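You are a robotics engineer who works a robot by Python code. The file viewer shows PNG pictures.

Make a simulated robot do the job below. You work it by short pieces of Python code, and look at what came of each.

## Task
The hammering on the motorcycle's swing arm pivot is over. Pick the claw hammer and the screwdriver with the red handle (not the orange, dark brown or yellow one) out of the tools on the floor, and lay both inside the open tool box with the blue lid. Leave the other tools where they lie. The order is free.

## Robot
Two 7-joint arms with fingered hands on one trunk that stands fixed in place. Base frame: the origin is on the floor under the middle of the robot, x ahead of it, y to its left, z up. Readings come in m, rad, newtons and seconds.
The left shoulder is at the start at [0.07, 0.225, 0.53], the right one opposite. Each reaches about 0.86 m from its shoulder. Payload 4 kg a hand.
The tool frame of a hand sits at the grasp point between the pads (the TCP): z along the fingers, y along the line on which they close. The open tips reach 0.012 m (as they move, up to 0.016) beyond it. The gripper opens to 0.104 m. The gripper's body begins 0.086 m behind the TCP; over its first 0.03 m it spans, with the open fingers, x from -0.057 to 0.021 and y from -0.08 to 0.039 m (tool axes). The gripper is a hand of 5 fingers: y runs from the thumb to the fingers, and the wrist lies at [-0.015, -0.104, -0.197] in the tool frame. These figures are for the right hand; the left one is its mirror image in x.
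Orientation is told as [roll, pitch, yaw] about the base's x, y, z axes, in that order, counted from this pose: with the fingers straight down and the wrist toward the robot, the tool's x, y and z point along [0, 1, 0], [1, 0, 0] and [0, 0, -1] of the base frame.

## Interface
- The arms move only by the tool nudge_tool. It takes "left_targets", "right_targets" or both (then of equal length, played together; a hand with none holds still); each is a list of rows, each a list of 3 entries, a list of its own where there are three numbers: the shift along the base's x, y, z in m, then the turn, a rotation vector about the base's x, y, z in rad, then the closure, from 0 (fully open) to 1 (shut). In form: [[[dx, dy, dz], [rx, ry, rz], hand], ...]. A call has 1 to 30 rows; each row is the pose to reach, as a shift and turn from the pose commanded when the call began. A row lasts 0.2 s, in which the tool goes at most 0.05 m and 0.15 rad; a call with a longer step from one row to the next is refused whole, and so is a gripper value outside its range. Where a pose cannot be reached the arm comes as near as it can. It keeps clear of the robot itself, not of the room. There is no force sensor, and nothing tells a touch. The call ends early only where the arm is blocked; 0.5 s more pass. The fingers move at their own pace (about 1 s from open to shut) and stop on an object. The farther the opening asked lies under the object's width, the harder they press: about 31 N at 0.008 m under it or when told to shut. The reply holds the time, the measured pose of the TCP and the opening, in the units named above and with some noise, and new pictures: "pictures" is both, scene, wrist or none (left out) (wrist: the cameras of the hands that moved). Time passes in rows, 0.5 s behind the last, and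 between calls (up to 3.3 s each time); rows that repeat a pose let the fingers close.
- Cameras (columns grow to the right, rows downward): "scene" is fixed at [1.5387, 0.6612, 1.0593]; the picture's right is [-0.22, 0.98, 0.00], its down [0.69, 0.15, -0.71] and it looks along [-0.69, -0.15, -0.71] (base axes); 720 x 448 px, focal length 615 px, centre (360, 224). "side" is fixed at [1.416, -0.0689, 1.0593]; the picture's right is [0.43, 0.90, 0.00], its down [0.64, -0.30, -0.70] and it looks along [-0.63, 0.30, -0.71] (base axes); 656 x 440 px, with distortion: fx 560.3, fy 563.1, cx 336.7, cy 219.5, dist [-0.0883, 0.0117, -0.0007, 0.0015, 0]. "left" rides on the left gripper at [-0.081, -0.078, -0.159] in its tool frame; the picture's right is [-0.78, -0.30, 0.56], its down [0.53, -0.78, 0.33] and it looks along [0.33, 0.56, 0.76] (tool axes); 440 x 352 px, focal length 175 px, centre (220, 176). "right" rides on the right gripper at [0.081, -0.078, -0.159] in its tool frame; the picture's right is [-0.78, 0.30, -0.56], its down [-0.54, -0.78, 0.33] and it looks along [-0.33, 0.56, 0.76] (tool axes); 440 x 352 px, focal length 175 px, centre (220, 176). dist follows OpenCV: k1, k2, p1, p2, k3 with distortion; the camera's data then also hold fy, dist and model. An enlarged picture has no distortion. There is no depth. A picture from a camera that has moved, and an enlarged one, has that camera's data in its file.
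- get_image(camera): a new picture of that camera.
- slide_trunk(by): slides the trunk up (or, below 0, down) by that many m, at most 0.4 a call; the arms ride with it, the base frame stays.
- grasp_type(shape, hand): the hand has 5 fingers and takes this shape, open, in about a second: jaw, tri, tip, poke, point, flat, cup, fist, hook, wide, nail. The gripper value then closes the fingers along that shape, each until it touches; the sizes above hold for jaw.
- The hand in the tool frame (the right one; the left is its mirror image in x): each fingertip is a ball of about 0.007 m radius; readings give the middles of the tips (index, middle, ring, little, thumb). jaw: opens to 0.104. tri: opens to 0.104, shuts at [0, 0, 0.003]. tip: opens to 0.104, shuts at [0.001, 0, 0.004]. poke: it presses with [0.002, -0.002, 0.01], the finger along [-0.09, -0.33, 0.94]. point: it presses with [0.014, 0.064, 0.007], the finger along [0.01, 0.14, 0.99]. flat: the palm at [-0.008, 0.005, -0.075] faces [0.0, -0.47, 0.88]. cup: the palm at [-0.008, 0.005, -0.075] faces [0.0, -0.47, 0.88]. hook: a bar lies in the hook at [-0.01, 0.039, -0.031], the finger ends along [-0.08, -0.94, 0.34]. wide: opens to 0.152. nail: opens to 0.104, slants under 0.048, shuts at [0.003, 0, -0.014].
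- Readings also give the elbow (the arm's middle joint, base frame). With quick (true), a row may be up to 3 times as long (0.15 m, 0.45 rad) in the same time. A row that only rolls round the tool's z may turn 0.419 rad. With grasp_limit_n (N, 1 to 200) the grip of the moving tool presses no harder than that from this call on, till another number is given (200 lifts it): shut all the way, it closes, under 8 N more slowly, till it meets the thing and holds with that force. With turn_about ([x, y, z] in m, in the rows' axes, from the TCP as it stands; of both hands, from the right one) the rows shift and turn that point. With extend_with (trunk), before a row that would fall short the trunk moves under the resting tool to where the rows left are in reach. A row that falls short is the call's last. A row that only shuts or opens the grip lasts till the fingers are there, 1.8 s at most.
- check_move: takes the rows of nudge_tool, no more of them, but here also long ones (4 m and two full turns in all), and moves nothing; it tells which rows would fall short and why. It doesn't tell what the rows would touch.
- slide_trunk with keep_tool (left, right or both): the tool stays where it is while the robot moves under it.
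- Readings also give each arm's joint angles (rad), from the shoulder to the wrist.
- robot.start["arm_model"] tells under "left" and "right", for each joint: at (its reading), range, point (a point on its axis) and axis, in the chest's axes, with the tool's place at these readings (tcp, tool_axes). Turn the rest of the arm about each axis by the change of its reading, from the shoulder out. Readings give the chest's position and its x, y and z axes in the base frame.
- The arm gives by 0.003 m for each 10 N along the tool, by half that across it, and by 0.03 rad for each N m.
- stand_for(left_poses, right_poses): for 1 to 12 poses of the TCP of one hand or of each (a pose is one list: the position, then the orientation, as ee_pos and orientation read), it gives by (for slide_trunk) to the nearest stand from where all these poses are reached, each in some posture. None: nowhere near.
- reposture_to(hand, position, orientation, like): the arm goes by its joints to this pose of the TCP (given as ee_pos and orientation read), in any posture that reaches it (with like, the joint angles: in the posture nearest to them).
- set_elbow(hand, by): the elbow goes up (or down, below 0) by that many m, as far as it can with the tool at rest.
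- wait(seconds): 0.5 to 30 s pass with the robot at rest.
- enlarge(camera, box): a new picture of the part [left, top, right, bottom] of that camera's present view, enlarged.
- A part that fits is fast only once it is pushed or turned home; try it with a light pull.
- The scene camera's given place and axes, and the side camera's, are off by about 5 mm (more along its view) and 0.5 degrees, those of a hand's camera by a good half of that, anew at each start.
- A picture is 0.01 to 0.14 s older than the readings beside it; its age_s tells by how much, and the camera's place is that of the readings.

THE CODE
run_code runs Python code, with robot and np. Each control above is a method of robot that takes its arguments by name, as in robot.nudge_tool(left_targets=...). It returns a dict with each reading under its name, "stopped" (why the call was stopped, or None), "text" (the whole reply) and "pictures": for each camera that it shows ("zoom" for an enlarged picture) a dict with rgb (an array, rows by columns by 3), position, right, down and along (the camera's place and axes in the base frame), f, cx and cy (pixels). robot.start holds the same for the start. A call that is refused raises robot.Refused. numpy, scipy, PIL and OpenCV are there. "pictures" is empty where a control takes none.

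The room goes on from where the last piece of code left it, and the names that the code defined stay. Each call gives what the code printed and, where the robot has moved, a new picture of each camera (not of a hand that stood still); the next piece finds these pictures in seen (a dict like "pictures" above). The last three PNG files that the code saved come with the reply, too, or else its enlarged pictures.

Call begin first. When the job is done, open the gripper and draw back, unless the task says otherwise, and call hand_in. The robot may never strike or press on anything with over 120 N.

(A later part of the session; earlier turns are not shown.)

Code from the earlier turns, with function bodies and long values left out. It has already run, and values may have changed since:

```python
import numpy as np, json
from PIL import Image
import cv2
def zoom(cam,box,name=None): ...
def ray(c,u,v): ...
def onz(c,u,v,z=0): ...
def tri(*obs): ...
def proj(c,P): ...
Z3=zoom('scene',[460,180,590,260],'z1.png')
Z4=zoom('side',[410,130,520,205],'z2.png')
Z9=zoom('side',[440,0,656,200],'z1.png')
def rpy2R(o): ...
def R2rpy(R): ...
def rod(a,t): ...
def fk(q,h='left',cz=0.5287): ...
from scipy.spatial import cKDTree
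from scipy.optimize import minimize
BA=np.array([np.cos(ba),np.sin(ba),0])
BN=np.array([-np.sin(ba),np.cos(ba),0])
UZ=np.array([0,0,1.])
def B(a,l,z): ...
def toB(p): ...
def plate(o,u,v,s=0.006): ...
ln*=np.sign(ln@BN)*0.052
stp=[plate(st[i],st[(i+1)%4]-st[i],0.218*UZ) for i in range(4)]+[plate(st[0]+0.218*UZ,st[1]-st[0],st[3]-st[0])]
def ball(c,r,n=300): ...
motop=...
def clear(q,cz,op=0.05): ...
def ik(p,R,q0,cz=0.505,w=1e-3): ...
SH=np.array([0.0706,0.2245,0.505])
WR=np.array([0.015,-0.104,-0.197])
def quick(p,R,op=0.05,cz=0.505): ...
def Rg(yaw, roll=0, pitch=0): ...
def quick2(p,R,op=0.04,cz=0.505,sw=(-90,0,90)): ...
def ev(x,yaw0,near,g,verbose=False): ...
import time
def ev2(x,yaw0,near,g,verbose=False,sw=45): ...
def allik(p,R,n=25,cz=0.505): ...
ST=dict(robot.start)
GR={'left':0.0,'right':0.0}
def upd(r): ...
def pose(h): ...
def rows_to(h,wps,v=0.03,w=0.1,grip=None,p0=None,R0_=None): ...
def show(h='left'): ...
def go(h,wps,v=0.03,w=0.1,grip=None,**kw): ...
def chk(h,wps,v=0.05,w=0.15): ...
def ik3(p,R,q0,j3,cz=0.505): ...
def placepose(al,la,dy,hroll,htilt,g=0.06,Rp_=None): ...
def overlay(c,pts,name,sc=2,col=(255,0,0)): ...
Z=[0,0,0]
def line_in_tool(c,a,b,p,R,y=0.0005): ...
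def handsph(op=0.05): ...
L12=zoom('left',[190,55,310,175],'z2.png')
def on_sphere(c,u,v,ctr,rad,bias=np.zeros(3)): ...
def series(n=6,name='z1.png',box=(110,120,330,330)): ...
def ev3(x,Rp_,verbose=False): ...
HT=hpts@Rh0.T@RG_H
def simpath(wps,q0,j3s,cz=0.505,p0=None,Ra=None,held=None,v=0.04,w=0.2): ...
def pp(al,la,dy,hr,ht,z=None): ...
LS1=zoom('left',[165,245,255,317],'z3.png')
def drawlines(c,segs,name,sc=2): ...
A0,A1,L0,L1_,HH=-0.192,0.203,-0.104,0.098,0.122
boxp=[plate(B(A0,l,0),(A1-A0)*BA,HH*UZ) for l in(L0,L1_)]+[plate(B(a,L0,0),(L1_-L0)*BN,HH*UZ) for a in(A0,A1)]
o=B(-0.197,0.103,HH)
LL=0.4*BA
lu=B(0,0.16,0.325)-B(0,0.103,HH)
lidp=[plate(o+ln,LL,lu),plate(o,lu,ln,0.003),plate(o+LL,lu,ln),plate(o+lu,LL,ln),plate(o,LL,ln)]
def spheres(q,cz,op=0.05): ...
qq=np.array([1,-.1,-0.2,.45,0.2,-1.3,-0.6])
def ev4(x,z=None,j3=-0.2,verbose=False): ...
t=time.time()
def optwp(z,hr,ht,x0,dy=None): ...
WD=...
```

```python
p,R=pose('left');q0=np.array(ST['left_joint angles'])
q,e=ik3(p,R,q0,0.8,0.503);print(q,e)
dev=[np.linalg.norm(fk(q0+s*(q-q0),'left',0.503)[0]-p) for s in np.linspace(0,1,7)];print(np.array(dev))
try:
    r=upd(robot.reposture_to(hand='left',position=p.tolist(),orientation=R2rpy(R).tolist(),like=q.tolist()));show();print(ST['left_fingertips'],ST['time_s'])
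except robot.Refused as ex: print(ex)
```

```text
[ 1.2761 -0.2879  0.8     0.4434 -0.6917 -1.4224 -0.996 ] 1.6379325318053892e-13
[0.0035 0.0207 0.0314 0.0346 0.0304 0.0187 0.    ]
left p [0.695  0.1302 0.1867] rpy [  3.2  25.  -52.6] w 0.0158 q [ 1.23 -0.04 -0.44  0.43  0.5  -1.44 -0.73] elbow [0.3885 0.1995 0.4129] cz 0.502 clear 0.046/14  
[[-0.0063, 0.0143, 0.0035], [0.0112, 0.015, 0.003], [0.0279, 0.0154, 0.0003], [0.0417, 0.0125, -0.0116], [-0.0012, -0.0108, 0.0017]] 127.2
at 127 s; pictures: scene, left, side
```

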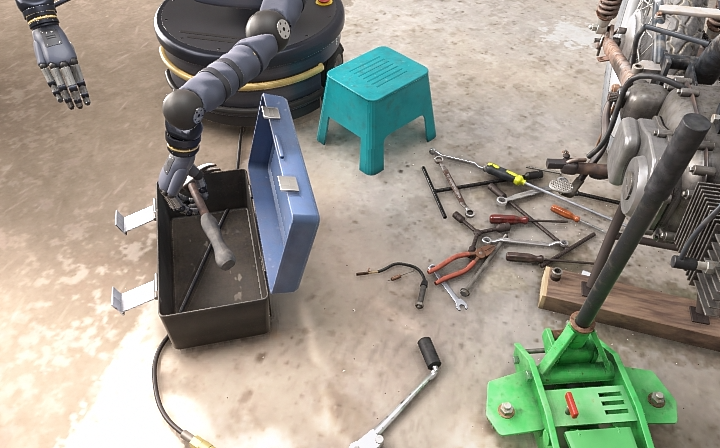

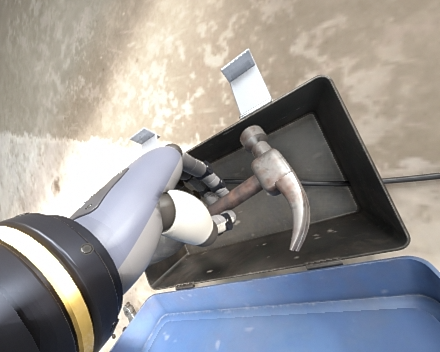

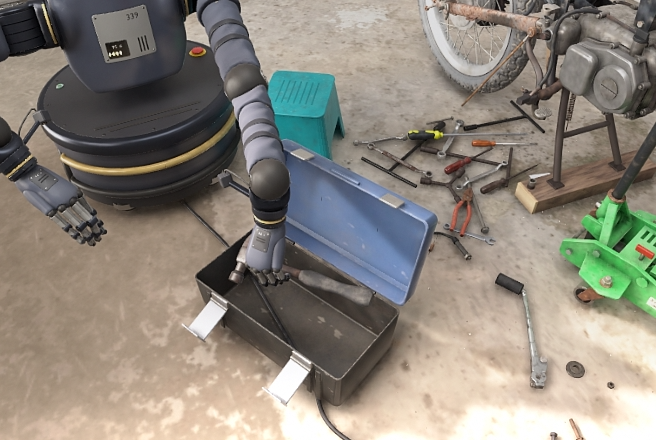

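```python
r=upd(robot.set_elbow(hand='left',by=-0.02));show()
p,R=pose('left');q0=np.array(ST['left_joint angles']);print('model vs real',fk(q0,'left',ST['chest position'][2])[0]-p,np.linalg.norm(p+R@WR-np.array([0.0706,0.2245,ST['chest position'][2]])),fk(q0,'left',ST['chest position'][2])[2][3])
SH=np.array([0.0706,0.2245,0.503])
def ev4(x,z=None,j3=-0.8,verbose=False):
    p,R=pp(*x,z=z);hb=np.array([toB(v) for v in p+HT@R.T])
    fit=min(hb[:,0].min()+0.182,0.195-hb[:,0].max(),hb[:,1].min()+0.097,0.085-hb[:,1].max())
    d=np.linalg.norm(p+R@WR-SH)
    if d>0.6405: return 0.05+d-0.6385
    q,e=ik3(p,R,qq,j3,0.503);c=clear(q,0.503,0.03)
    s=min(c[0],fit+0.012)-0.0003*abs(x[3])-0.0008*abs(x[4])-5*max(0,d-0.639)
    if verbose: print(np.array(x),'z %.3f d %.4f fit %.3f'%(p[2],d,fit),c,q.round(2),np.degrees(R2rpy(R)))
    return -s
for z,hr,ht in[(0.045,-26,6.5),(0.05,-30,9),(0.06,-33,11)]: optwp(z,hr,ht,(-0.088,-0.01,10))
for z in(0.07,0.09,0.13): optwp(z,-30,9,(-0.088+(z-0.04)*0.3,-0.012,7),dy=9)
```

```text
left p [0.6949 0.1304 0.1871] rpy [  3.3  25.1 -52.8] w 0.0158 q [ 1.23 -0.04 -0.44  0.43  0.5  -1.44 -0.73] elbow [0.3848 0.2006 0.4103] cz 0.502 clear 0.046/14  
model vs real [ 0.0011 -0.0008  0.0007] 0.633322105579571 [0.3874 0.2015 0.4107]
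[ -0.0912  -0.0218  16.1172 -26.       6.5   ] z 0.045 d 0.6390 fit 0.003 (np.float64(0.014528117480037371), 15) [ 1.08 -0.09 -0.8   0.3   0.73 -1.12 -0.51] [  3.4917  25.6922 -44.4109]
[ -0.0889  -0.0116  13.2489 -30.       9.    ] z 0.050 d 0.6390 fit 0.009 (np.float64(0.02053338975737877), 15) [ 1.09 -0.1  -0.8   0.3   0.65 -1.16 -0.52] [  6.6355  29.4599 -45.283 ]
[ -0.0838  -0.0053  10.4731 -33.      11.    ] z 0.060 d 0.6390 fit 0.013 (np.float64(0.025278369086066496), 14) [ 1.1  -0.11 -0.8   0.3   0.59 -1.2  -0.54] [  9.3226  32.1811 -46.1604]
[ -0.0797  -0.0131   9.     -30.       9.    ] z 0.070 d 0.6390 fit 0.016 (np.float64(0.021003092832619127), 14) [ 1.12 -0.1  -0.8   0.3   0.68 -1.19 -0.61] [  6.6355  29.4599 -49.5319]
[ -0.0708  -0.0124   9.     -30.       9.    ] z 0.090 d 0.6390 fit 0.023 (np.float64(0.023335029380840838), 14) [ 1.16 -0.09 -0.8   0.3   0.69 -1.22 -0.62] [  6.6355  29.4599 -49.5319]
[ -0.0522  -0.0061   9.     -30.       9.    ] z 0.130 d 0.6390 fit 0.029 (np.float64(0.034594768622473585), 37) [ 1.23 -0.07 -0.8   0.3   0.72 -1.29 -0.65] [  6.6355  29.4599 -49.5319]
at 128 s; pictures: scene, side
```

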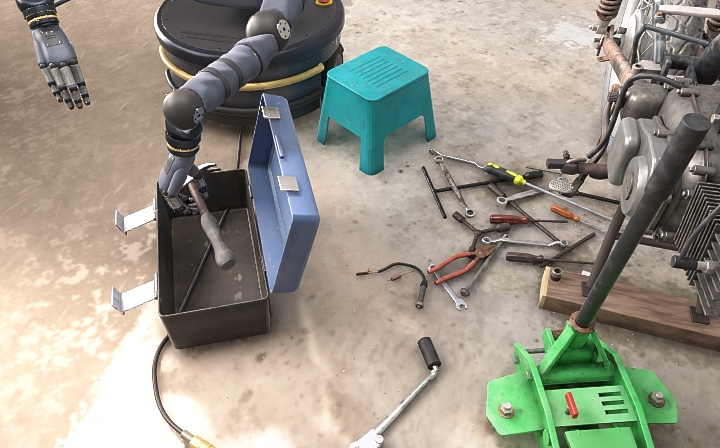

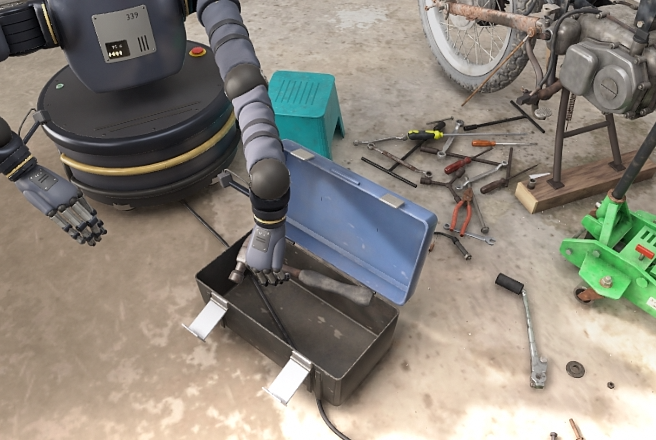

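```python
WD=[pp(-0.038,-0.006,9,-28,7.5,0.17),pp(-0.054,-0.008,9,-29,8,0.13),pp(-0.063,-0.01,9.5,-29,8,0.11),pp(-0.072,-0.012,10,-29,8,0.09),pp(-0.083,-0.013,11,-29,8,0.065),pp(-0.091,-0.012,12,-29,8,0.045)]
simpath(WD,ST['left_joint angles'],[-0.7]*6,cz=0.503,held=HT)
c=chk('left',WD)
def cl(): return clear(np.array(ST['left_joint angles']),ST['chest position'][2],ST['left_grip_width'])[0]
for w_ in WD[:4]:
    r=go('left',[w_],v=0.01,w=0.03)
    if ST['stopped'] or cl()<0.016 or ST['left_grip_width']<0.01: break
La=zoom('left',(110,60,410,300),'z1.png')
Zs=zoom('scene',[120,60,340,300],'z2.png')
Rx=zoom('right',[40,0,280,192],'z3.png')
```

```text
[0.6966 0.1318 0.17  ] q [ 1.32 -0.08 -0.7   0.21  0.71 -1.31 -0.72] err 0.0000 j6max 1.31 arm 0.062/14 held 0.022
[0.6831 0.123  0.13  ] q [ 1.21 -0.07 -0.7   0.31  0.65 -1.3  -0.66] err 0.0000 j6max 1.32 arm 0.032/14 held 0.019
[0.6759 0.1172 0.11  ] q [ 1.17 -0.07 -0.7   0.34  0.63 -1.28 -0.64] err 0.0000 j6max 1.28 arm 0.022/14 held 0.016
[0.6687 0.1114 0.09  ] q [ 1.13 -0.08 -0.7   0.34  0.62 -1.25 -0.62] err 0.0000 j6max 1.25 arm 0.017/14 held 0.014
[0.6593 0.1057 0.065 ] q [ 1.1  -0.09 -0.7   0.33  0.6  -1.2  -0.59] err 0.0000 j6max 1.20 arm 0.017/14 held 0.009
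[0.6516 0.1031 0.045 ] q [ 1.07 -0.1  -0.7   0.31  0.58 -1.16 -0.57] err 0.0000 j6max 1.16 arm 0.018/15 held 0.001
every row is in reach
left fingertips at the last pose, as now bent (base frame): [[0.655, 0.092, 0.034], [0.669, 0.102, 0.035], [0.682, 0.112, 0.038], [0.695, 0.117, 0.052], [0.644, 0.11, 0.048]]
left p [0.6979 0.1303 0.1671] rpy [  4.7  27.4 -50.6] w 0.0158 q [ 1.32 -0.1  -0.57  0.18  0.58 -1.31 -0.74] elbow [0.3902 0.1788 0.4387] cz 0.505 clear 0.066/14  
left p [0.6815 0.1236 0.1315] rpy [  5.2  28.5 -50.4] w 0.0161 q [ 1.21 -0.05 -0.74  0.35  0.7  -1.32 -0.65] elbow [0.384  0.1959 0.3987] cz 0.502 clear 0.029/14  
left p [0.6765 0.1189 0.1101] rpy [  5.4  28.8 -49.8] w 0.0161 q [ 1.21 -0.07 -0.87  0.28  0.8  -1.25 -0.64] elbow [0.3852 0.186  0.3986] cz 0.502 clear 0.028/14  
left p [0.6687 0.1109 0.0912] rpy [  5.6  28.4 -49.3] w 0.0161 q [ 1.16 -0.05 -0.97  0.35  0.87 -1.21 -0.57] elbow [0.3757 0.1937 0.3852] cz 0.505 clear 0.017/14
at 133 s; pictures: scene, left, side, z1.png, z2.png, z3.png
```

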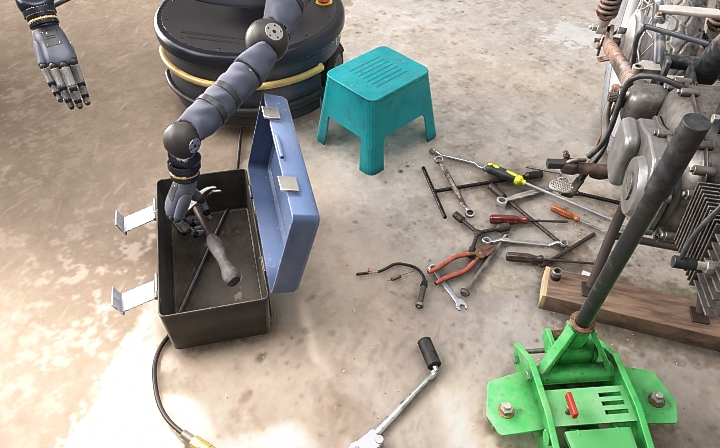

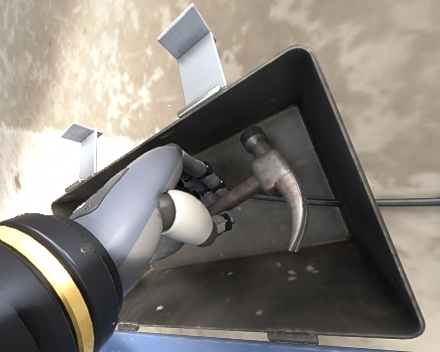

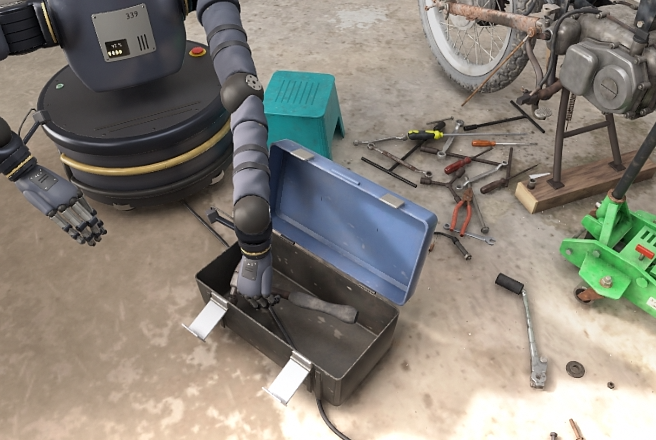

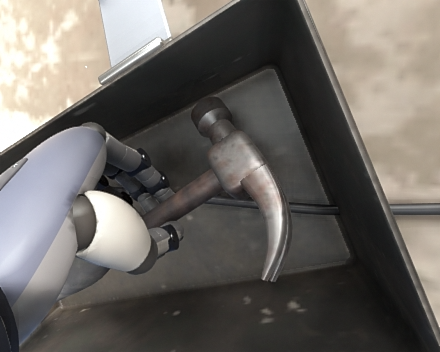

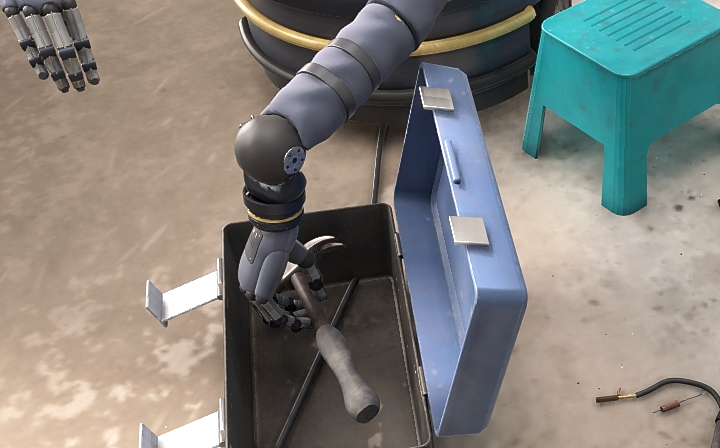

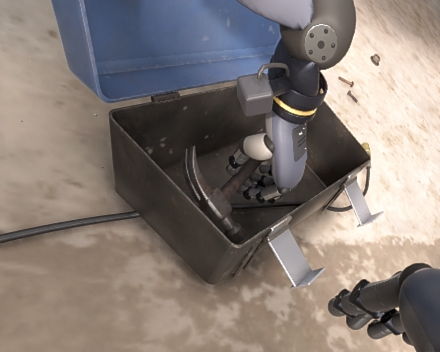

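```python
WD=[pp(-0.077,-0.012,10.5,-29,8,0.075),pp(-0.083,-0.012,11,-29,8,0.06),pp(-0.088,-0.012,11,-29,7.5,0.048)]
simpath(WD,ST['left_joint angles'],[-1.1]*3,cz=0.503,held=HT)
c=chk('left',WD)
for w_ in WD:
    r=go('left',[w_],v=0.005,w=0.03)
    if ST['stopped'] or cl()<0.010 or ST['left_grip_width']<0.01: break
print(ST['left_fingertips'])
La=zoom('left',(110,60,410,300),'z1.png')
Zs=zoom('scene',[120,60,340,300],'z2.png')
Zd=zoom('side',[190,200,410,350],'z3.png')
```

```text
[0.6642 0.1092 0.075 ] q [ 1.17 -0.05 -1.1   0.31  0.99 -1.16 -0.56] err 0.0000 j6max 1.16 arm 0.015/14 held 0.013
[0.6588 0.1066 0.06  ] q [ 1.15 -0.07 -1.1   0.3   0.99 -1.14 -0.56] err 0.0000 j6max 1.14 arm 0.015/14 held 0.009
[0.6543 0.1044 0.048 ] q [ 1.15 -0.1  -1.1   0.21  1.01 -1.1  -0.6 ] err 0.0000 j6max 1.10 arm 0.022/15 held 0.004
every row is in reach
left fingertips at the last pose, as now bent (base frame): [[0.657, 0.092, 0.038], [0.671, 0.103, 0.038], [0.684, 0.114, 0.041], [0.697, 0.117, 0.055], [0.648, 0.112, 0.051]]
left p [0.6649 0.1084 0.0743] rpy [  5.4  28.6 -48.4] w 0.0161 q [ 1.17 -0.07 -1.05  0.28  0.95 -1.16 -0.57] elbow [0.3775 0.1815 0.3865] cz 0.504 clear 0.020/14  
left p [0.6572 0.1084 0.0603] rpy [  5.4  28.8 -48.2] w 0.0161 q [ 1.16 -0.05 -1.21  0.32  1.08 -1.13 -0.53] elbow [0.3732 0.192  0.3775] cz 0.504 clear 0.013/14  
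left p [0.6553 0.1032 0.0474] rpy [  4.8  28.1 -48.6] w 0.0160 q [ 1.15 -0.11 -1.09  0.2   1.   -1.09 -0.61] elbow [0.3702 0.1712 0.3789] cz 0.506 clear 0.022/36  
[[-0.0063, 0.0143, 0.0035], [0.0112, 0.015, 0.003], [0.0282, 0.0133, 0.0004], [0.0417, 0.0125, -0.0116], [-0.001, -0.0116, 0.0025]]
at 137 s; pictures: scene, left, side, z1.png, z2.png, z3.png
```

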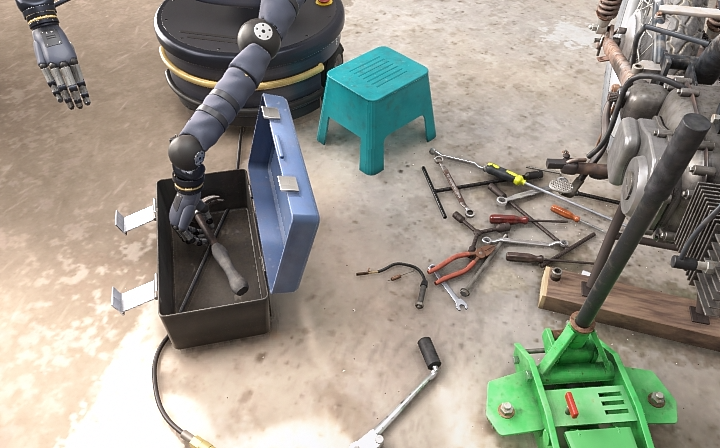

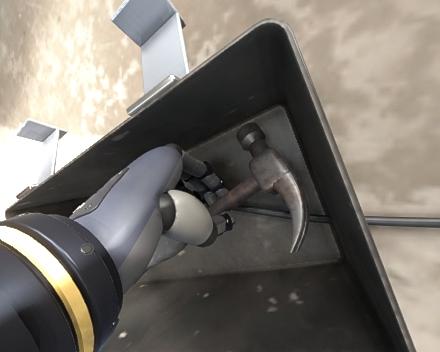

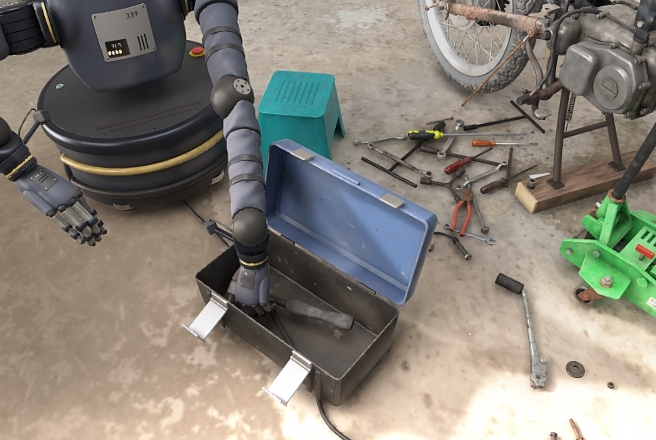

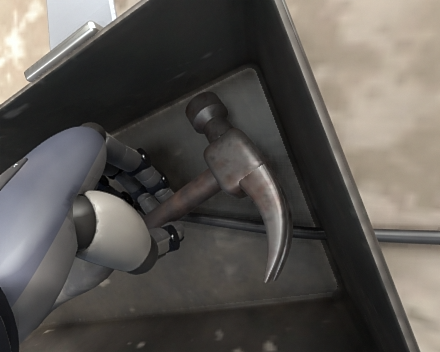

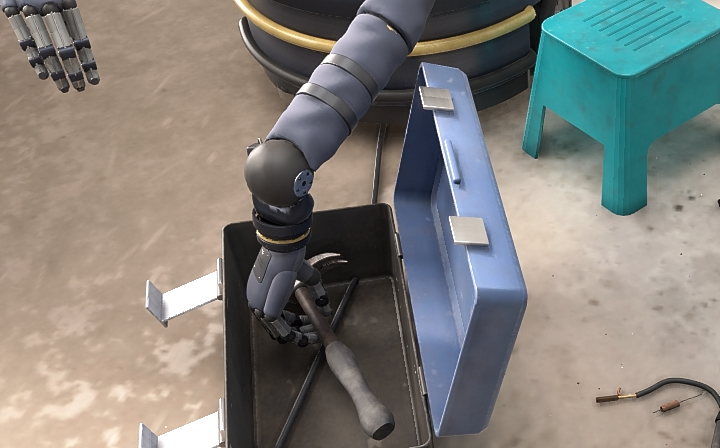

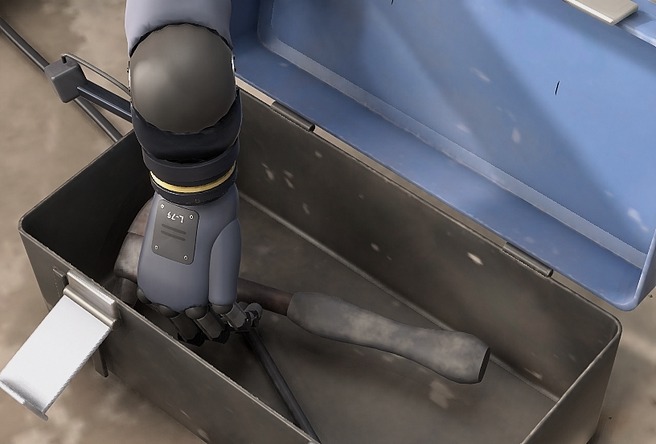

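```python
for x,z in[((-0.087,-0.012,11,-29,6),0.04),((-0.087,-0.012,11,-29,4.5),0.032),((-0.085,-0.012,11,-29,3),0.03),((-0.085,-0.015,11,-28,3),0.03),((-0.085,-0.015,11,-27,3),0.03),((-0.088,-0.017,11,-27,4),0.03)]:
    p,R=pp(*x,z=z);d=np.linalg.norm(p+R@WR-np.array([0.0706,0.2245,0.504]));q,e=ik3(p,R,qq,-1.2,0.504);print(x,z,'d %.4f'%d,e,q.round(2),clear(q,0.504,0.016),clear(q,0.504,0.035))
```

```text
(-0.087, -0.012, 11, -29, 6) 0.04 d 0.6486 0.004876056757221086 [ 1.16 -0.13 -1.2   0.13  1.15 -1.06 -0.65] (np.float64(0.025705123159654772), 15) (np.float64(0.025094689319996293), 37)
(-0.087, -0.012, 11, -29, 4.5) 0.032 d 0.6552 0.009494793412088023 [ 1.15 -0.12 -1.2   0.13  1.17 -1.04 -0.67] (np.float64(0.021504519674163586), 15) (np.float64(0.021504519674163586), 15)
(-0.085, -0.012, 11, -29, 3) 0.03 d 0.6612 0.01361276918817326 [ 1.15 -0.11 -1.2   0.13  1.2  -1.05 -0.68] (np.float64(0.01774339638452769), 15) (np.float64(0.01774339638452769), 15)
(-0.085, -0.015, 11, -28, 3) 0.03 d 0.6602 0.012952839969353792 [ 1.15 -0.11 -1.2   0.13  1.21 -1.03 -0.69] (np.float64(0.01758635062312236), 15) (np.float64(0.01758635062312236), 15)
(-0.085, -0.015, 11, -27, 3) 0.03 d 0.6576 0.011160684350639194 [ 1.15 -0.11 -1.2   0.13  1.23 -1.03 -0.7 ] (np.float64(0.015761064110243167), 15) (np.float64(0.015761064110243167), 15)
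(-0.088, -0.017, 11, -27, 4) 0.03 d 0.6540 0.008659573219224613 [ 1.14 -0.12 -1.2   0.13  1.21 -1.02 -0.69] (np.float64(0.019746300372426626), 15) (np.float64(0.019746300372426626), 15)
at 137 s; pictures: none, as the robot has not moved
```

```python
print('head top gap', toB(onz(La,262,148,0.04)), 'wall base',toB(onz(La,285,143,0.004)),toB(onz(La,335,275,0.004)),'side base',toB(onz(La,200,88,0.004)),'face',toB(onz(La,200,103,0.02)))
for x,z in[((-0.092,-0.012,11,-28,8),0.04),((-0.096,-0.012,11,-28,8),0.032),((-0.095,-0.012,11,-28,9),0.03),((-0.095,-0.014,11,-27,8.5),0.03),((-0.094,-0.012,11,-28,10),0.027)]:
    p,R=pp(*x,z=z);d=np.linalg.norm(p+R@WR-np.array([0.0706,0.2245,0.504]));q,e=ik3(p,R,qq,-1.2,0.504);print(x,z,'d %.4f'%d,e,q.round(2),clear(q,0.504,0.016),clear(q,0.504,0.035))
```

```text
head top gap [-0.1672 -0.0373  0.04  ] wall base [-0.1815 -0.0344  0.004 ] [-0.1809  0.0701  0.004 ] side base [-0.1367 -0.1015  0.004 ] face [-0.1356 -0.0864  0.02  ]
(-0.092, -0.012, 11, -28, 8) 0.04 d 0.6375 1.9512451899149404e-13 [ 1.11 -0.04 -1.2   0.35  1.06 -1.09 -0.52] (np.float64(0.007371947310149084), 15) (np.float64(0.007371947310149084), 15)
(-0.096, -0.012, 11, -28, 8) 0.032 d 0.6376 6.017212221090313e-13 [ 1.1  -0.04 -1.2   0.35  1.06 -1.07 -0.52] (np.float64(0.008300031771911832), 15) (np.float64(0.008300031771911832), 15)
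(-0.095, -0.012, 11, -28, 9) 0.03 d 0.6369 1.0725619077872059e-08 [ 1.09 -0.04 -1.2   0.37  1.03 -1.07 -0.5 ] (np.float64(0.007624618663972765), 15) (np.float64(0.007624618663972765), 15)
(-0.095, -0.014, 11, -27, 8.5) 0.03 d 0.6365 1.576864568194779e-13 [ 1.09 -0.03 -1.2   0.38  1.05 -1.06 -0.5 ] (np.float64(0.005039641699530958), 15) (np.float64(0.005039641699530958), 15)
(-0.094, -0.012, 11, -28, 10) 0.027 d 0.6365 3.190253917518414e-14 [ 1.08 -0.03 -1.2   0.38  1.01 -1.05 -0.48] (np.float64(0.008058650950240241), 15) (np.float64(0.008058650950240241), 15)
at 137 s; pictures: none, as the robot has not moved
```

```python
from scipy.optimize import brentq
def dd(al,la,dy,hr,ht,z):
    p,R=pp(al,la,dy,hr,ht,z=z);return np.linalg.norm(p+R@WR-np.array([0.0706,0.2245,0.504]))
print(dd(-0.088,-0.012,11,-29,7.5,0.048))
WD=[]
for z,ht in[(0.042,8),(0.036,8.5),(0.030,9)]:
    al=brentq(lambda a:dd(a,-0.010,11,-29,ht,z)-0.6402,-0.15,0);WD.append(pp(al,-0.010,11,-29,ht,z=z));print(al)
simpath(WD,ST['left_joint angles'],[-1.2]*3,cz=0.504)
ims=[]
for w_ in WD:
    r=go('left',[w_],v=0.003,w=0.03);ims.append(zoom('left',(110,60,410,300))['rgb'])
    if ST['stopped'] or cl()<0.010 : break
print(ST['left_fingertips'])
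Image.fromarray(np.hstack(ims)).save('z1.png')
Zs=zoom('scene',[120,60,340,300],'z2.png')
Zd=zoom('side',[190,200,410,350],'z3.png')
```

```text
0.6413198302787799
-0.08937028381906172
-0.09089170624539308
-0.09252796011235788
[0.6522 0.1056 0.042 ] q [ 1.14 -0.08 -1.2   0.25  1.08 -1.08 -0.56] err 0.0000 j6max 1.08 arm 0.017/15 held 9.000
[0.6509 0.1049 0.036 ] q [ 1.12 -0.08 -1.2   0.25  1.07 -1.07 -0.56] err 0.0000 j6max 1.07 arm 0.017/15 held 9.000
[0.6494 0.1042 0.03  ] q [ 1.11 -0.09 -1.2   0.26  1.05 -1.05 -0.55] err 0.0000 j6max 1.05 arm 0.018/15 held 9.000
left p [0.6525 0.1069 0.0458] rpy [  5.5  28.9 -48.4] w 0.0154 q [ 1.13 -0.11 -1.01  0.2   0.9  -1.09 -0.6 ] elbow [0.3689 0.1736 0.3761] cz 0.506 clear 0.023/15  
left p [0.65   0.1043 0.0339] rpy [  6.1  28.5 -48. ] w 0.0139 q [ 1.13 -0.15 -1.    0.13  0.89 -1.04 -0.62] elbow [0.366  0.1599 0.377 ] cz 0.506 clear 0.023/36  
left p [0.6492 0.1026 0.0315] rpy [  6.3  28.2 -48. ] w 0.0138 q [ 1.12 -0.12 -1.05  0.18  0.93 -1.05 -0.6 ] elbow [0.3672 0.1668 0.3704] cz 0.506 clear 0.023/36  
[[-0.0075, 0.0115, 0.0029], [0.0107, 0.0136, 0.0027], [0.0275, 0.0126, -0.0007], [0.0423, 0.0109, -0.0124], [-0.0012, -0.0109, 0.0024]]
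at 141 s; pictures: scene, left, side, z1.png, z2.png, z3.png
```

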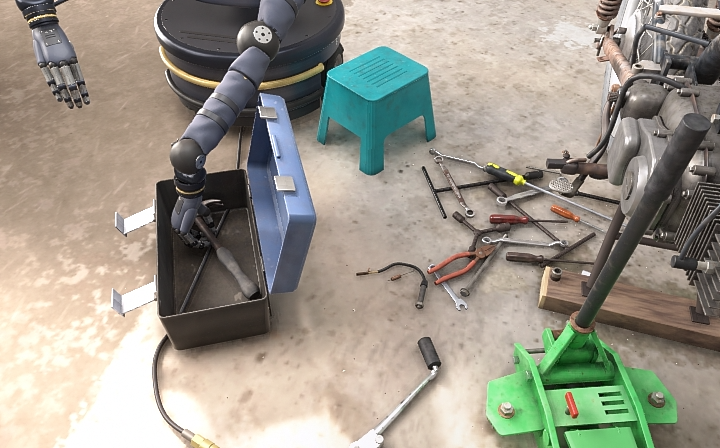

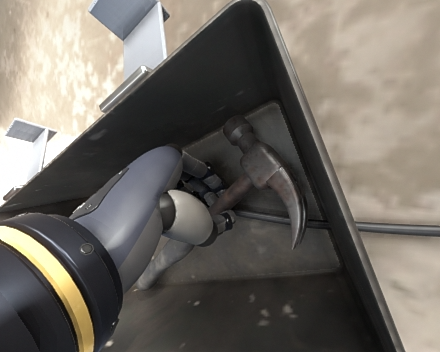

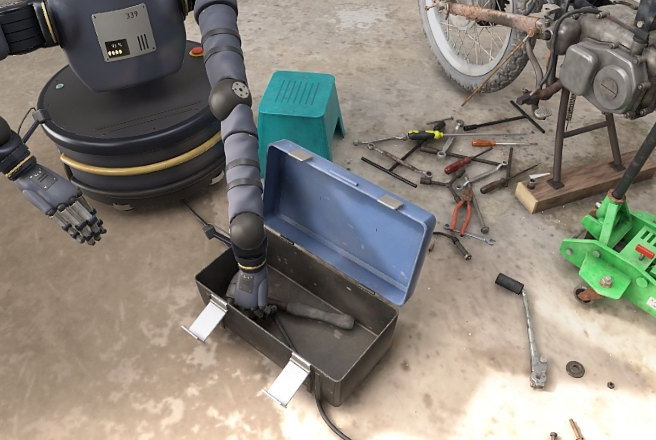

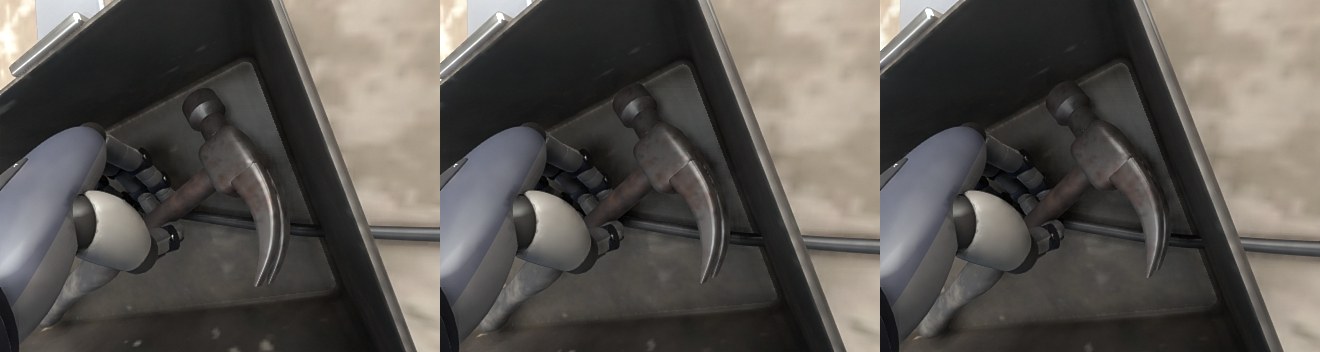

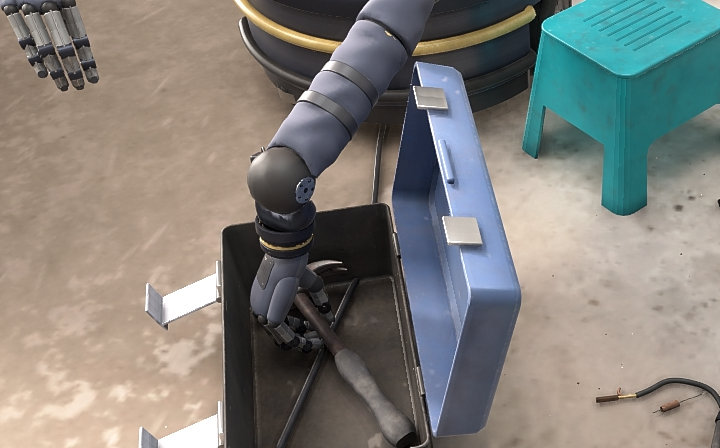

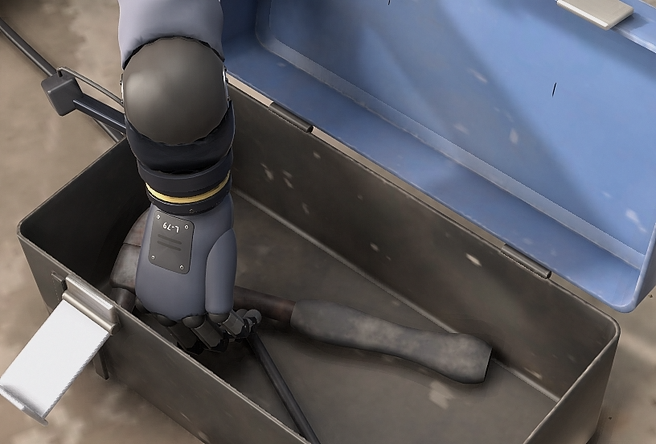

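```python
rows=[[Z,Z,x] for x in(0.9,0.88,0.86,0.85,0.84,0.83,0.82,0.81,0.80,0.79,0.78,0.76,0.74,0.72,0.70,0.68,0.68)]
r=upd(robot.nudge_tool(left_targets=rows));GR['left']=0.68;show();print(ST['left_fingertips'])
La=zoom('left',(110,60,410,300),'z1.png')
Zs=zoom('scene',[120,80,340,350],'z2.png')
Zd=zoom('side',[190,200,410,350],'z3.png')
```

```text
left p [0.6488 0.1025 0.0285] rpy [  6.3  28.5 -48.1] w 0.0338 q [ 1.11 -0.13 -1.05  0.17  0.93 -1.04 -0.6 ] elbow [0.3649 0.1651 0.3731] cz 0.505 clear 0.023/36  
[[-0.0055, 0.0224, 0.0039], [0.0117, 0.0225, 0.0043], [0.0284, 0.0237, -0.0002], [0.0418, 0.0256, -0.0119], [-0.0001, -0.0253, 0.004]]
at 145 s; pictures: scene, left, side, z1.png, z2.png, z3.png
```

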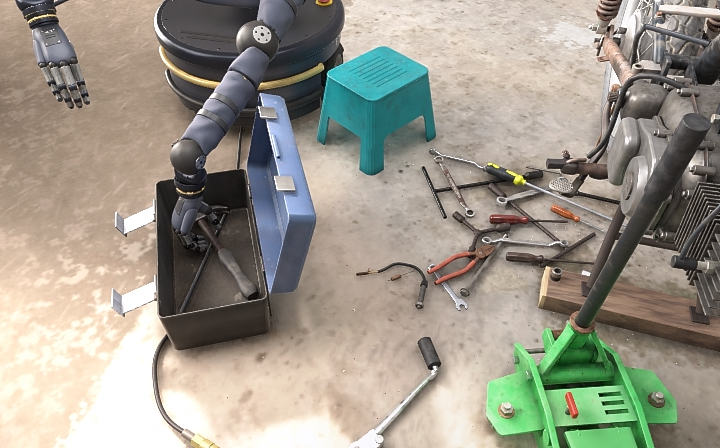

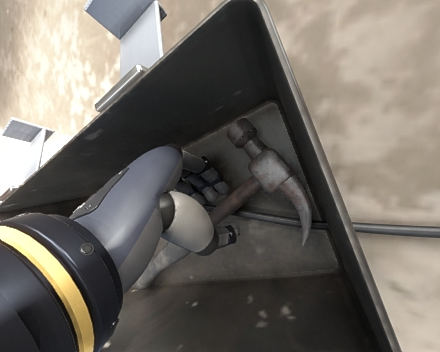

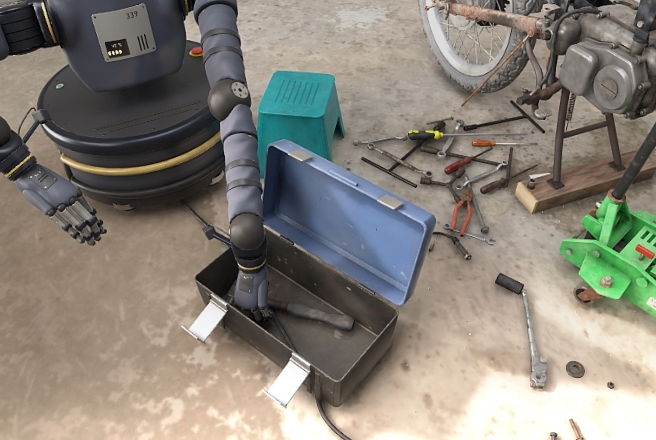

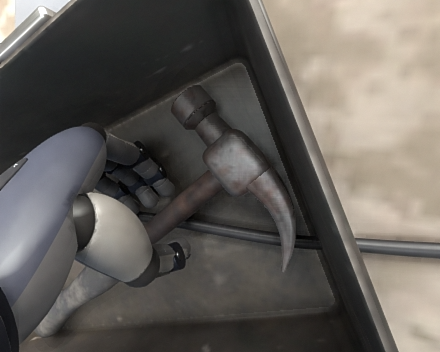

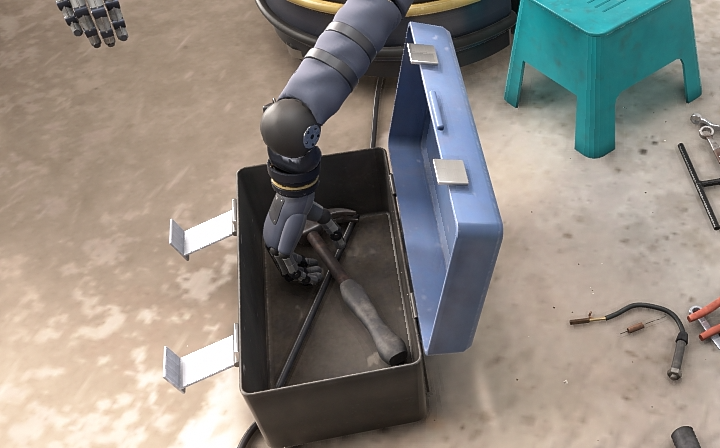

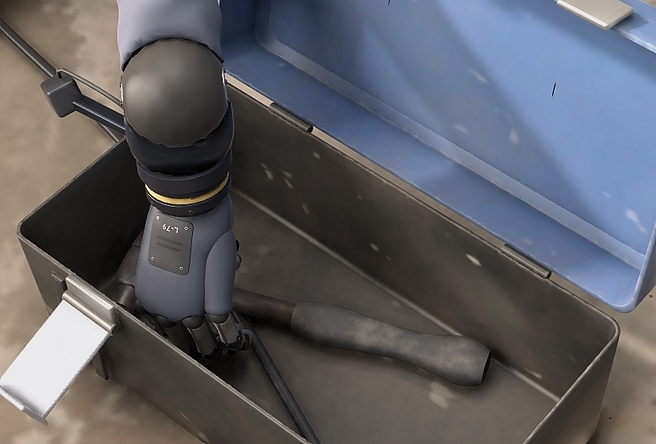

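```python
lu=B(0,0.156,0.326)-B(0,0.101,HH);o=B(-0.197,0.101,HH)
lidp=[plate(o+ln,LL,lu),plate(o,lu,ln,0.003),plate(o+LL,lu,ln),plate(o+lu,LL,ln),plate(o,LL,ln)]
boxp=[plate(B(A0,l,0),(A1-A0)*BA,HH*UZ) for l in(L0-0.002,L1_-0.002)]+[plate(B(a,L0,0),(L1_-L0)*BN,HH*UZ) for a in(A0,A1)]
OBS=cKDTree(np.vstack(boxp+lidp+stp+motop))
WU=[]
for z,la in[(0.05,-0.011),(0.075,-0.011),(0.10,-0.012),(0.13,-0.014),(0.18,-0.02),(0.25,-0.03)]:
    al=brentq(lambda a:dd(a,la,11,-29,9,z)-(0.6402 if z<0.15 else 0.637),-0.15,0.1);WU.append(pp(al,la,11,-29,9,z=z));print(al)
simpath(WU,ST['left_joint angles'],[-1.1]*6,cz=0.504)
for w_ in WU:
    r=go('left',[w_],v=0.01,w=0.03)
    if ST['stopped'] or cl()<0.008 : break
La=zoom('left',(110,60,410,300),'z1.png')
Zs=zoom('scene',[120,80,340,350],'z2.png')
```

```text
-0.0829509225342907
-0.07145903780499677
-0.06226127873837756
-0.0536957934161108
-0.04970242643385838
-0.048154495402053965
[0.6584 0.1075 0.05  ] q [ 1.14 -0.09 -1.1   0.25  0.97 -1.1  -0.57] err 0.0000 j6max 1.10 arm 0.015/15 held 9.000
[0.6687 0.1126 0.075 ] q [ 1.18 -0.08 -1.1   0.25  0.99 -1.14 -0.58] err 0.0000 j6max 1.14 arm 0.017/15 held 9.000
[0.6774 0.1157 0.1   ] q [ 1.22 -0.07 -1.1   0.25  1.01 -1.18 -0.59] err 0.0000 j6max 1.18 arm 0.026/14 held 9.000
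[0.686  0.1177 0.13  ] q [ 1.27 -0.07 -1.1   0.25  1.02 -1.22 -0.6 ] err 0.0000 j6max 1.22 arm 0.030/37 held 9.000
[0.6922 0.1141 0.18  ] q [ 1.33 -0.03 -1.1   0.36  1.03 -1.33 -0.54] err 0.0000 j6max 1.33 arm 0.046/37 held 9.000
[0.698  0.1058 0.25  ] q [ 1.44 -0.04 -1.1   0.36  1.07 -1.43 -0.53] err 0.0000 j6max 1.43 arm 0.082/13 held 9.000
left p [0.6578 0.1096 0.0497] rpy [  6.3  28.3 -47.6] w 0.0338 q [ 1.15 -0.12 -1.05  0.16  0.95 -1.07 -0.61] elbow [0.3701 0.1679 0.3827] cz 0.506 clear 0.023/15  
left p [0.6696 0.1112 0.0759] rpy [  6.7  28.7 -47.8] w 0.0338 q [ 1.21 -0.13 -1.13  0.14  1.04 -1.1  -0.64] elbow [0.3785 0.1629 0.3986] cz 0.505 clear 0.025/37  
left p [0.6789 0.1144 0.0988] rpy [  6.4  28.1 -48.1] w 0.0338 q [ 1.25 -0.11 -1.16  0.16  1.09 -1.14 -0.64] elbow [0.3822 0.172  0.4094] cz 0.506 clear 0.024/37  
left p [0.6845 0.1194 0.1302] rpy [  6.6  28.7 -47.2] w 0.0338 q [ 1.28 -0.06 -1.16  0.26  1.07 -1.22 -0.58] elbow [0.385  0.1857 0.4172] cz 0.506 clear 0.031/37  
left p [0.6939 0.113  0.18  ] rpy [  6.6  28.5 -47.8] w 0.0338 q [ 1.34 -0.05 -1.13  0.31  1.07 -1.31 -0.56] elbow [0.3919 0.1909 0.4384] cz 0.506 clear 0.066/37  
left p [0.6981 0.1063 0.2494] rpy [  6.5  28.1 -47.8] w 0.0338 q [ 1.46 -0.03 -1.22  0.37  1.19 -1.41 -0.52] elbow [0.3977 0.1994 0.4733] cz 0.504 clear 0.108/13
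at 152 s; pictures: scene, left, side, z1.png, z2.png
```

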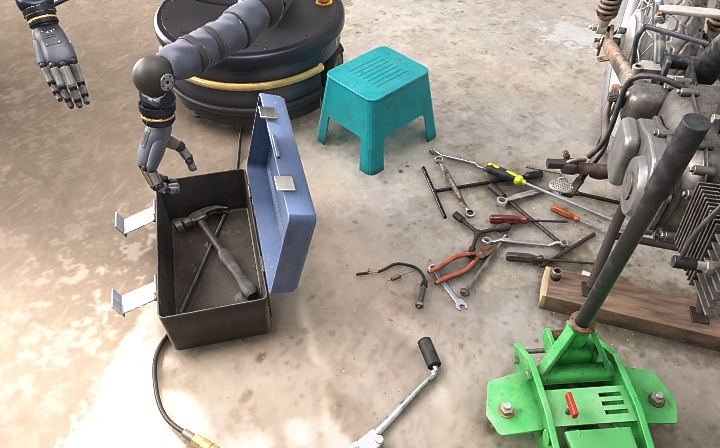

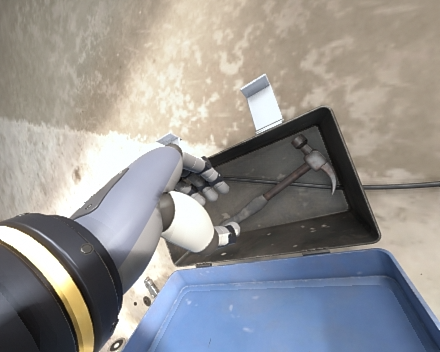

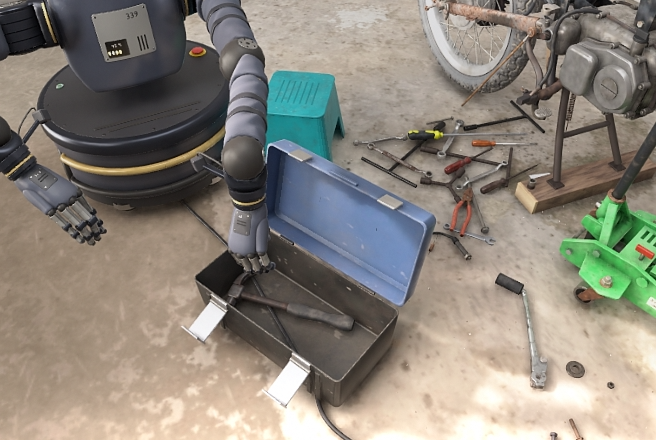

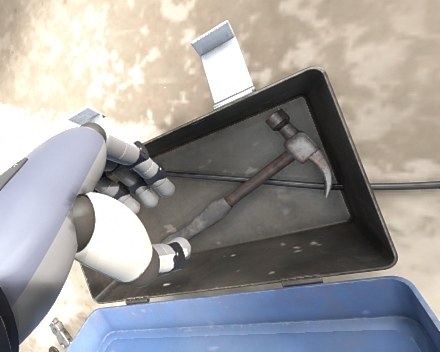

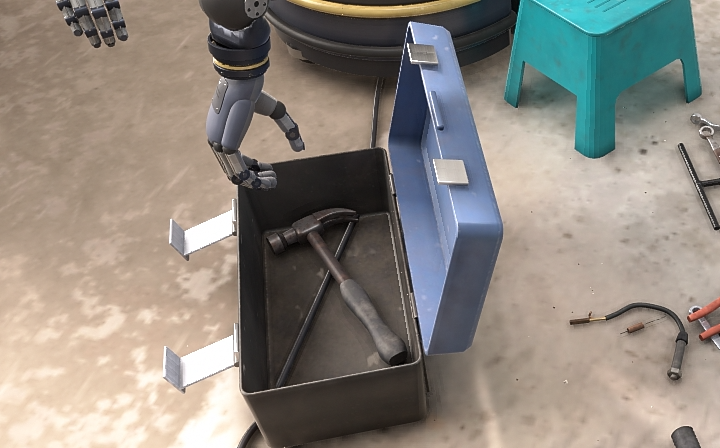

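```python
print('hammer in box',[toB(onz(La,u,v,0.018)) for u,v in[(272,113),(300,147),(326,195),(228,203),(170,240)]], 'cable',toB(onz(La,170,175,0.008)),toB(onz(La,340,187,0.008)))
F={'butt':((249,154),(172,264),(165,218),(205,248)),'neck':((117,169),(191,143),(378,226),(360,172)),'tip':((11,181),(209,42),(599,234),(491,108)),
'ring2':((202,272),(101,219),(231,113),(186,146)),'ring1':((318,183),(134,323),(55,182),(111,261)),'ring3':((251,29),(269,273),(149,334),(289,337)),'ring4':((35,68),(300,39),(578,348),(563,193)),'hub':((282,65),(231,303),(97,292),(229,325))}
for k,(a,b,c,d) in F.items(): print(k,tri((LS1,*a),(L12,*b)),tri((LS1,*a),(L12,*b),(Z3,*c),(Z4,*d))[0],onz(LS1,*a,0.014))
for k,a in dict(sockA=(172,107),sockB=(182,138),sockC=(225,115),sockD=(214,87),hTop1=(235,133),hBot1=(240,176),hTop2=(170,140),hBot2=(172,184),hTop3=(143,155),hBot3=(146,178),T1=(105,170),T2=(170,275)).items(): print(k,onz(LS1,*a,0.012))
print(LS1['position'],L12['position'])
Image.fromarray(cv2.resize(LS1['rgb'],None,fx=2,fy=2,interpolation=cv2.INTER_CUBIC)).save('z1.png')
```

```text
hammer in box [array([-0.1369, -0.0898,  0.018 ]), array([-0.154, -0.032,  0.018]), array([-0.1622,  0.0405,  0.018 ]), array([-0.0326,  0.0152,  0.018 ]), array([0.0893, 0.0506, 0.018 ])] cable [ 0.0495 -0.0579  0.008 ] [-0.1815  0.0371  0.008 ]
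butt (array([0.4436, 0.7378, 0.0098]), [0.0008607529304798205, 0.0008607529304799578]) [0.4441 0.7331 0.0188] [0.4442 0.7343 0.014 ]
neck (array([0.432 , 0.8304, 0.0179]), [0.00032139661577021606, 0.0003213966157700057]) [0.4339 0.8248 0.0258] [0.4315 0.8339 0.014 ]
tip (array([0.4209, 0.9182, 0.0212]), [0.00023056834593339034, 0.0002305683459332828]) [0.4206 0.9153 0.0259] [0.4199 0.9255 0.014 ]
ring2 (array([0.3845, 0.7605, 0.0249]), [0.001753140760387487, 0.0017531407603873952]) [0.3853 0.7567 0.0317] [0.3825 0.7656 0.014 ]
ring1 (array([0.4309, 0.6912, 0.0113]), [0.00153664915761792, 0.0015366491576181288]) [0.432  0.6865 0.0194] [0.4317 0.6881 0.014 ]
ring3 (array([0.5133, 0.7341, 0.0154]), [0.0009401987838907588, 0.0009401987838906002]) [0.513  0.7326 0.0183] [0.5135 0.7339 0.014 ]
ring4 (array([0.4905, 0.9098, 0.0187]), [0.00023053817230502587, 0.00023053817230490442]) [0.4901 0.906  0.0249] [0.4905 0.9145 0.014 ]
hub (array([0.4926, 0.715 , 0.0092]), [0.0008082537033442598, 0.0008082537033440644]) [0.4938 0.7104 0.0186] [0.4928 0.7114 0.014 ]
sockA [0.4681 0.794  0.012 ]
sockB [0.4508 0.7851 0.012 ]
sockC [0.4645 0.7533 0.012 ]
sockD [0.48  0.762 0.012]
hTop1 [0.4549 0.7457 0.012 ]
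hBot1 [0.4322 0.7417 0.012 ]
hTop2 [0.4493 0.7944 0.012 ]
hBot2 [0.4254 0.7913 0.012 ]
hTop3 [0.4401 0.8151 0.012 ]
hBot3 [0.4275 0.8117 0.012 ]
T1 [0.4303 0.8453 0.012 ]
T2 [0.3785 0.7898 0.012 ]
[0.4917 0.4301 0.5237] [0.6127 0.6025 0.2909]
at 152 s; pictures: z1.png
```

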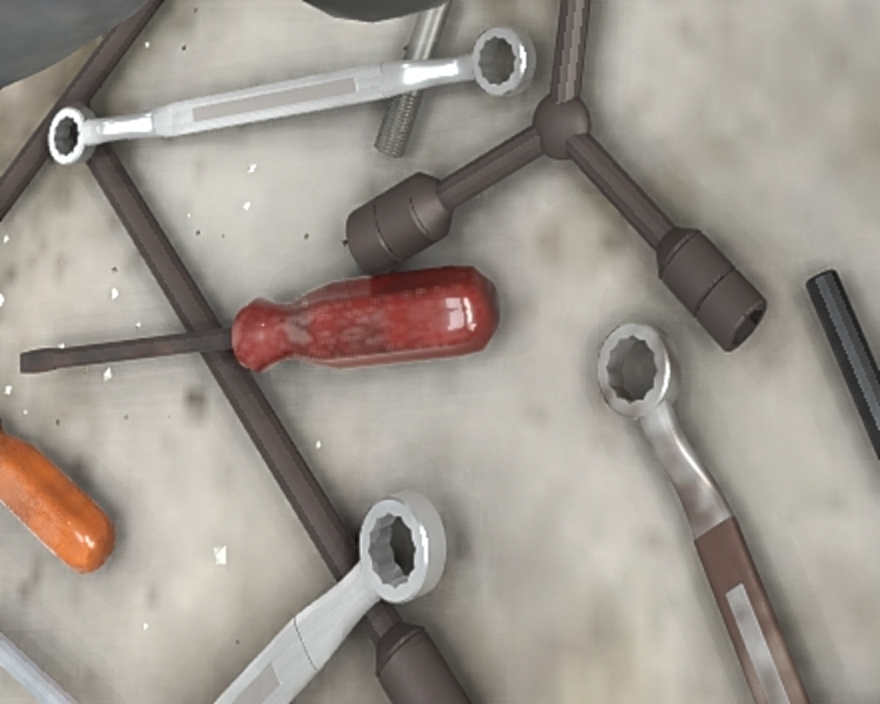

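```python
Lf=dict(L12);Lf.update(f=175.4,cx=220,cy=176)
print('rod end',tri((Lf,182,69),(Z9,166,241)))
o1,d1=ray(Lf,182,69);_,d2=ray(Lf,163,0);n=np.cross(d1,d2)
o2,d3=ray(Z9,308,93);print('rod top',o2+d3*((o1-o2)@n)/(d3@n))
W=[((0.70,0.11,0.34),Rg(-48,3,15)),((0.68,0.13,0.42),Rg(-45,0,3)),((0.55,0.47,0.42),Rg(-25,0,0))]
W2_=[((0.47,0.62,0.30),Rg(10,8,0)),((0.436,0.76,0.13),Rg(18,18,0))]
simpath(W+W2_,ST['left_joint angles'],[-1.0]*5)
c=chk('left',W+W2_)
assert 'every row' in c['text']
r=go('left',W,v=0.03,w=0.1)
r=go('left',W2_,v=0.025,w=0.1)
L14=zoom('left',[190,140,340,260],'z1.png')
```

```text
rod end (array([0.186 , 0.972 , 0.0114]), [0.003811503526441465, 0.0038115035264416606])
rod top [0.5632 0.796  0.4708]
[0.7  0.11 0.34] q [ 1.45  0.2  -1.    0.79  1.18 -1.49 -0.37] err 0.0000 j6max 1.49 arm 0.103/12 held 9.000
[0.68 0.13 0.42] q [ 1.5   0.43 -1.    1.1   1.36 -1.43 -0.19] err 0.0000 j6max 1.48 arm 0.139/8 held 9.000
[0.55 0.47 0.42] q [ 1.4   1.3  -1.    1.44  1.67 -1.36 -0.31] err 0.0000 j6max 1.44 arm 0.082/38 held 9.000
[0.47 0.62 0.3 ] q [ 0.9   1.68 -1.    1.61  1.39 -0.85  0.18] err 0.0000 j6max 1.28 arm 0.132/46 held 9.000
[0.436 0.76  0.13 ] q [ 0.51  1.45 -1.    1.09  1.28 -0.44  0.1 ] err 0.0000 j6max 0.76 arm 0.092/46 held 9.000
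every row is in reach
left fingertips at the last pose, as now bent (base frame): [[0.458, 0.763, 0.125], [0.453, 0.779, 0.131], [0.45, 0.793, 0.14], [0.449, 0.803, 0.155], [0.411, 0.754, 0.128]]
left p [0.5491 0.469  0.4216] rpy [  0.2   0.1 -24.8] w 0.0338 q [ 1.31  1.28 -0.86  1.45  1.62 -1.4  -0.3 ] elbow [0.1793 0.5381 0.4894] cz 0.503 clear 0.161/38  
left p [0.4343 0.7612 0.129 ] rpy [17.8  0.4 17.8] w 0.0338 q [ 0.73  1.46 -1.25  1.08  1.34 -0.42  0.09] elbow [0.1092 0.5515 0.4683] cz 0.503 clear 0.104/45
at 161 s; pictures: scene, left, side, z1.png
```

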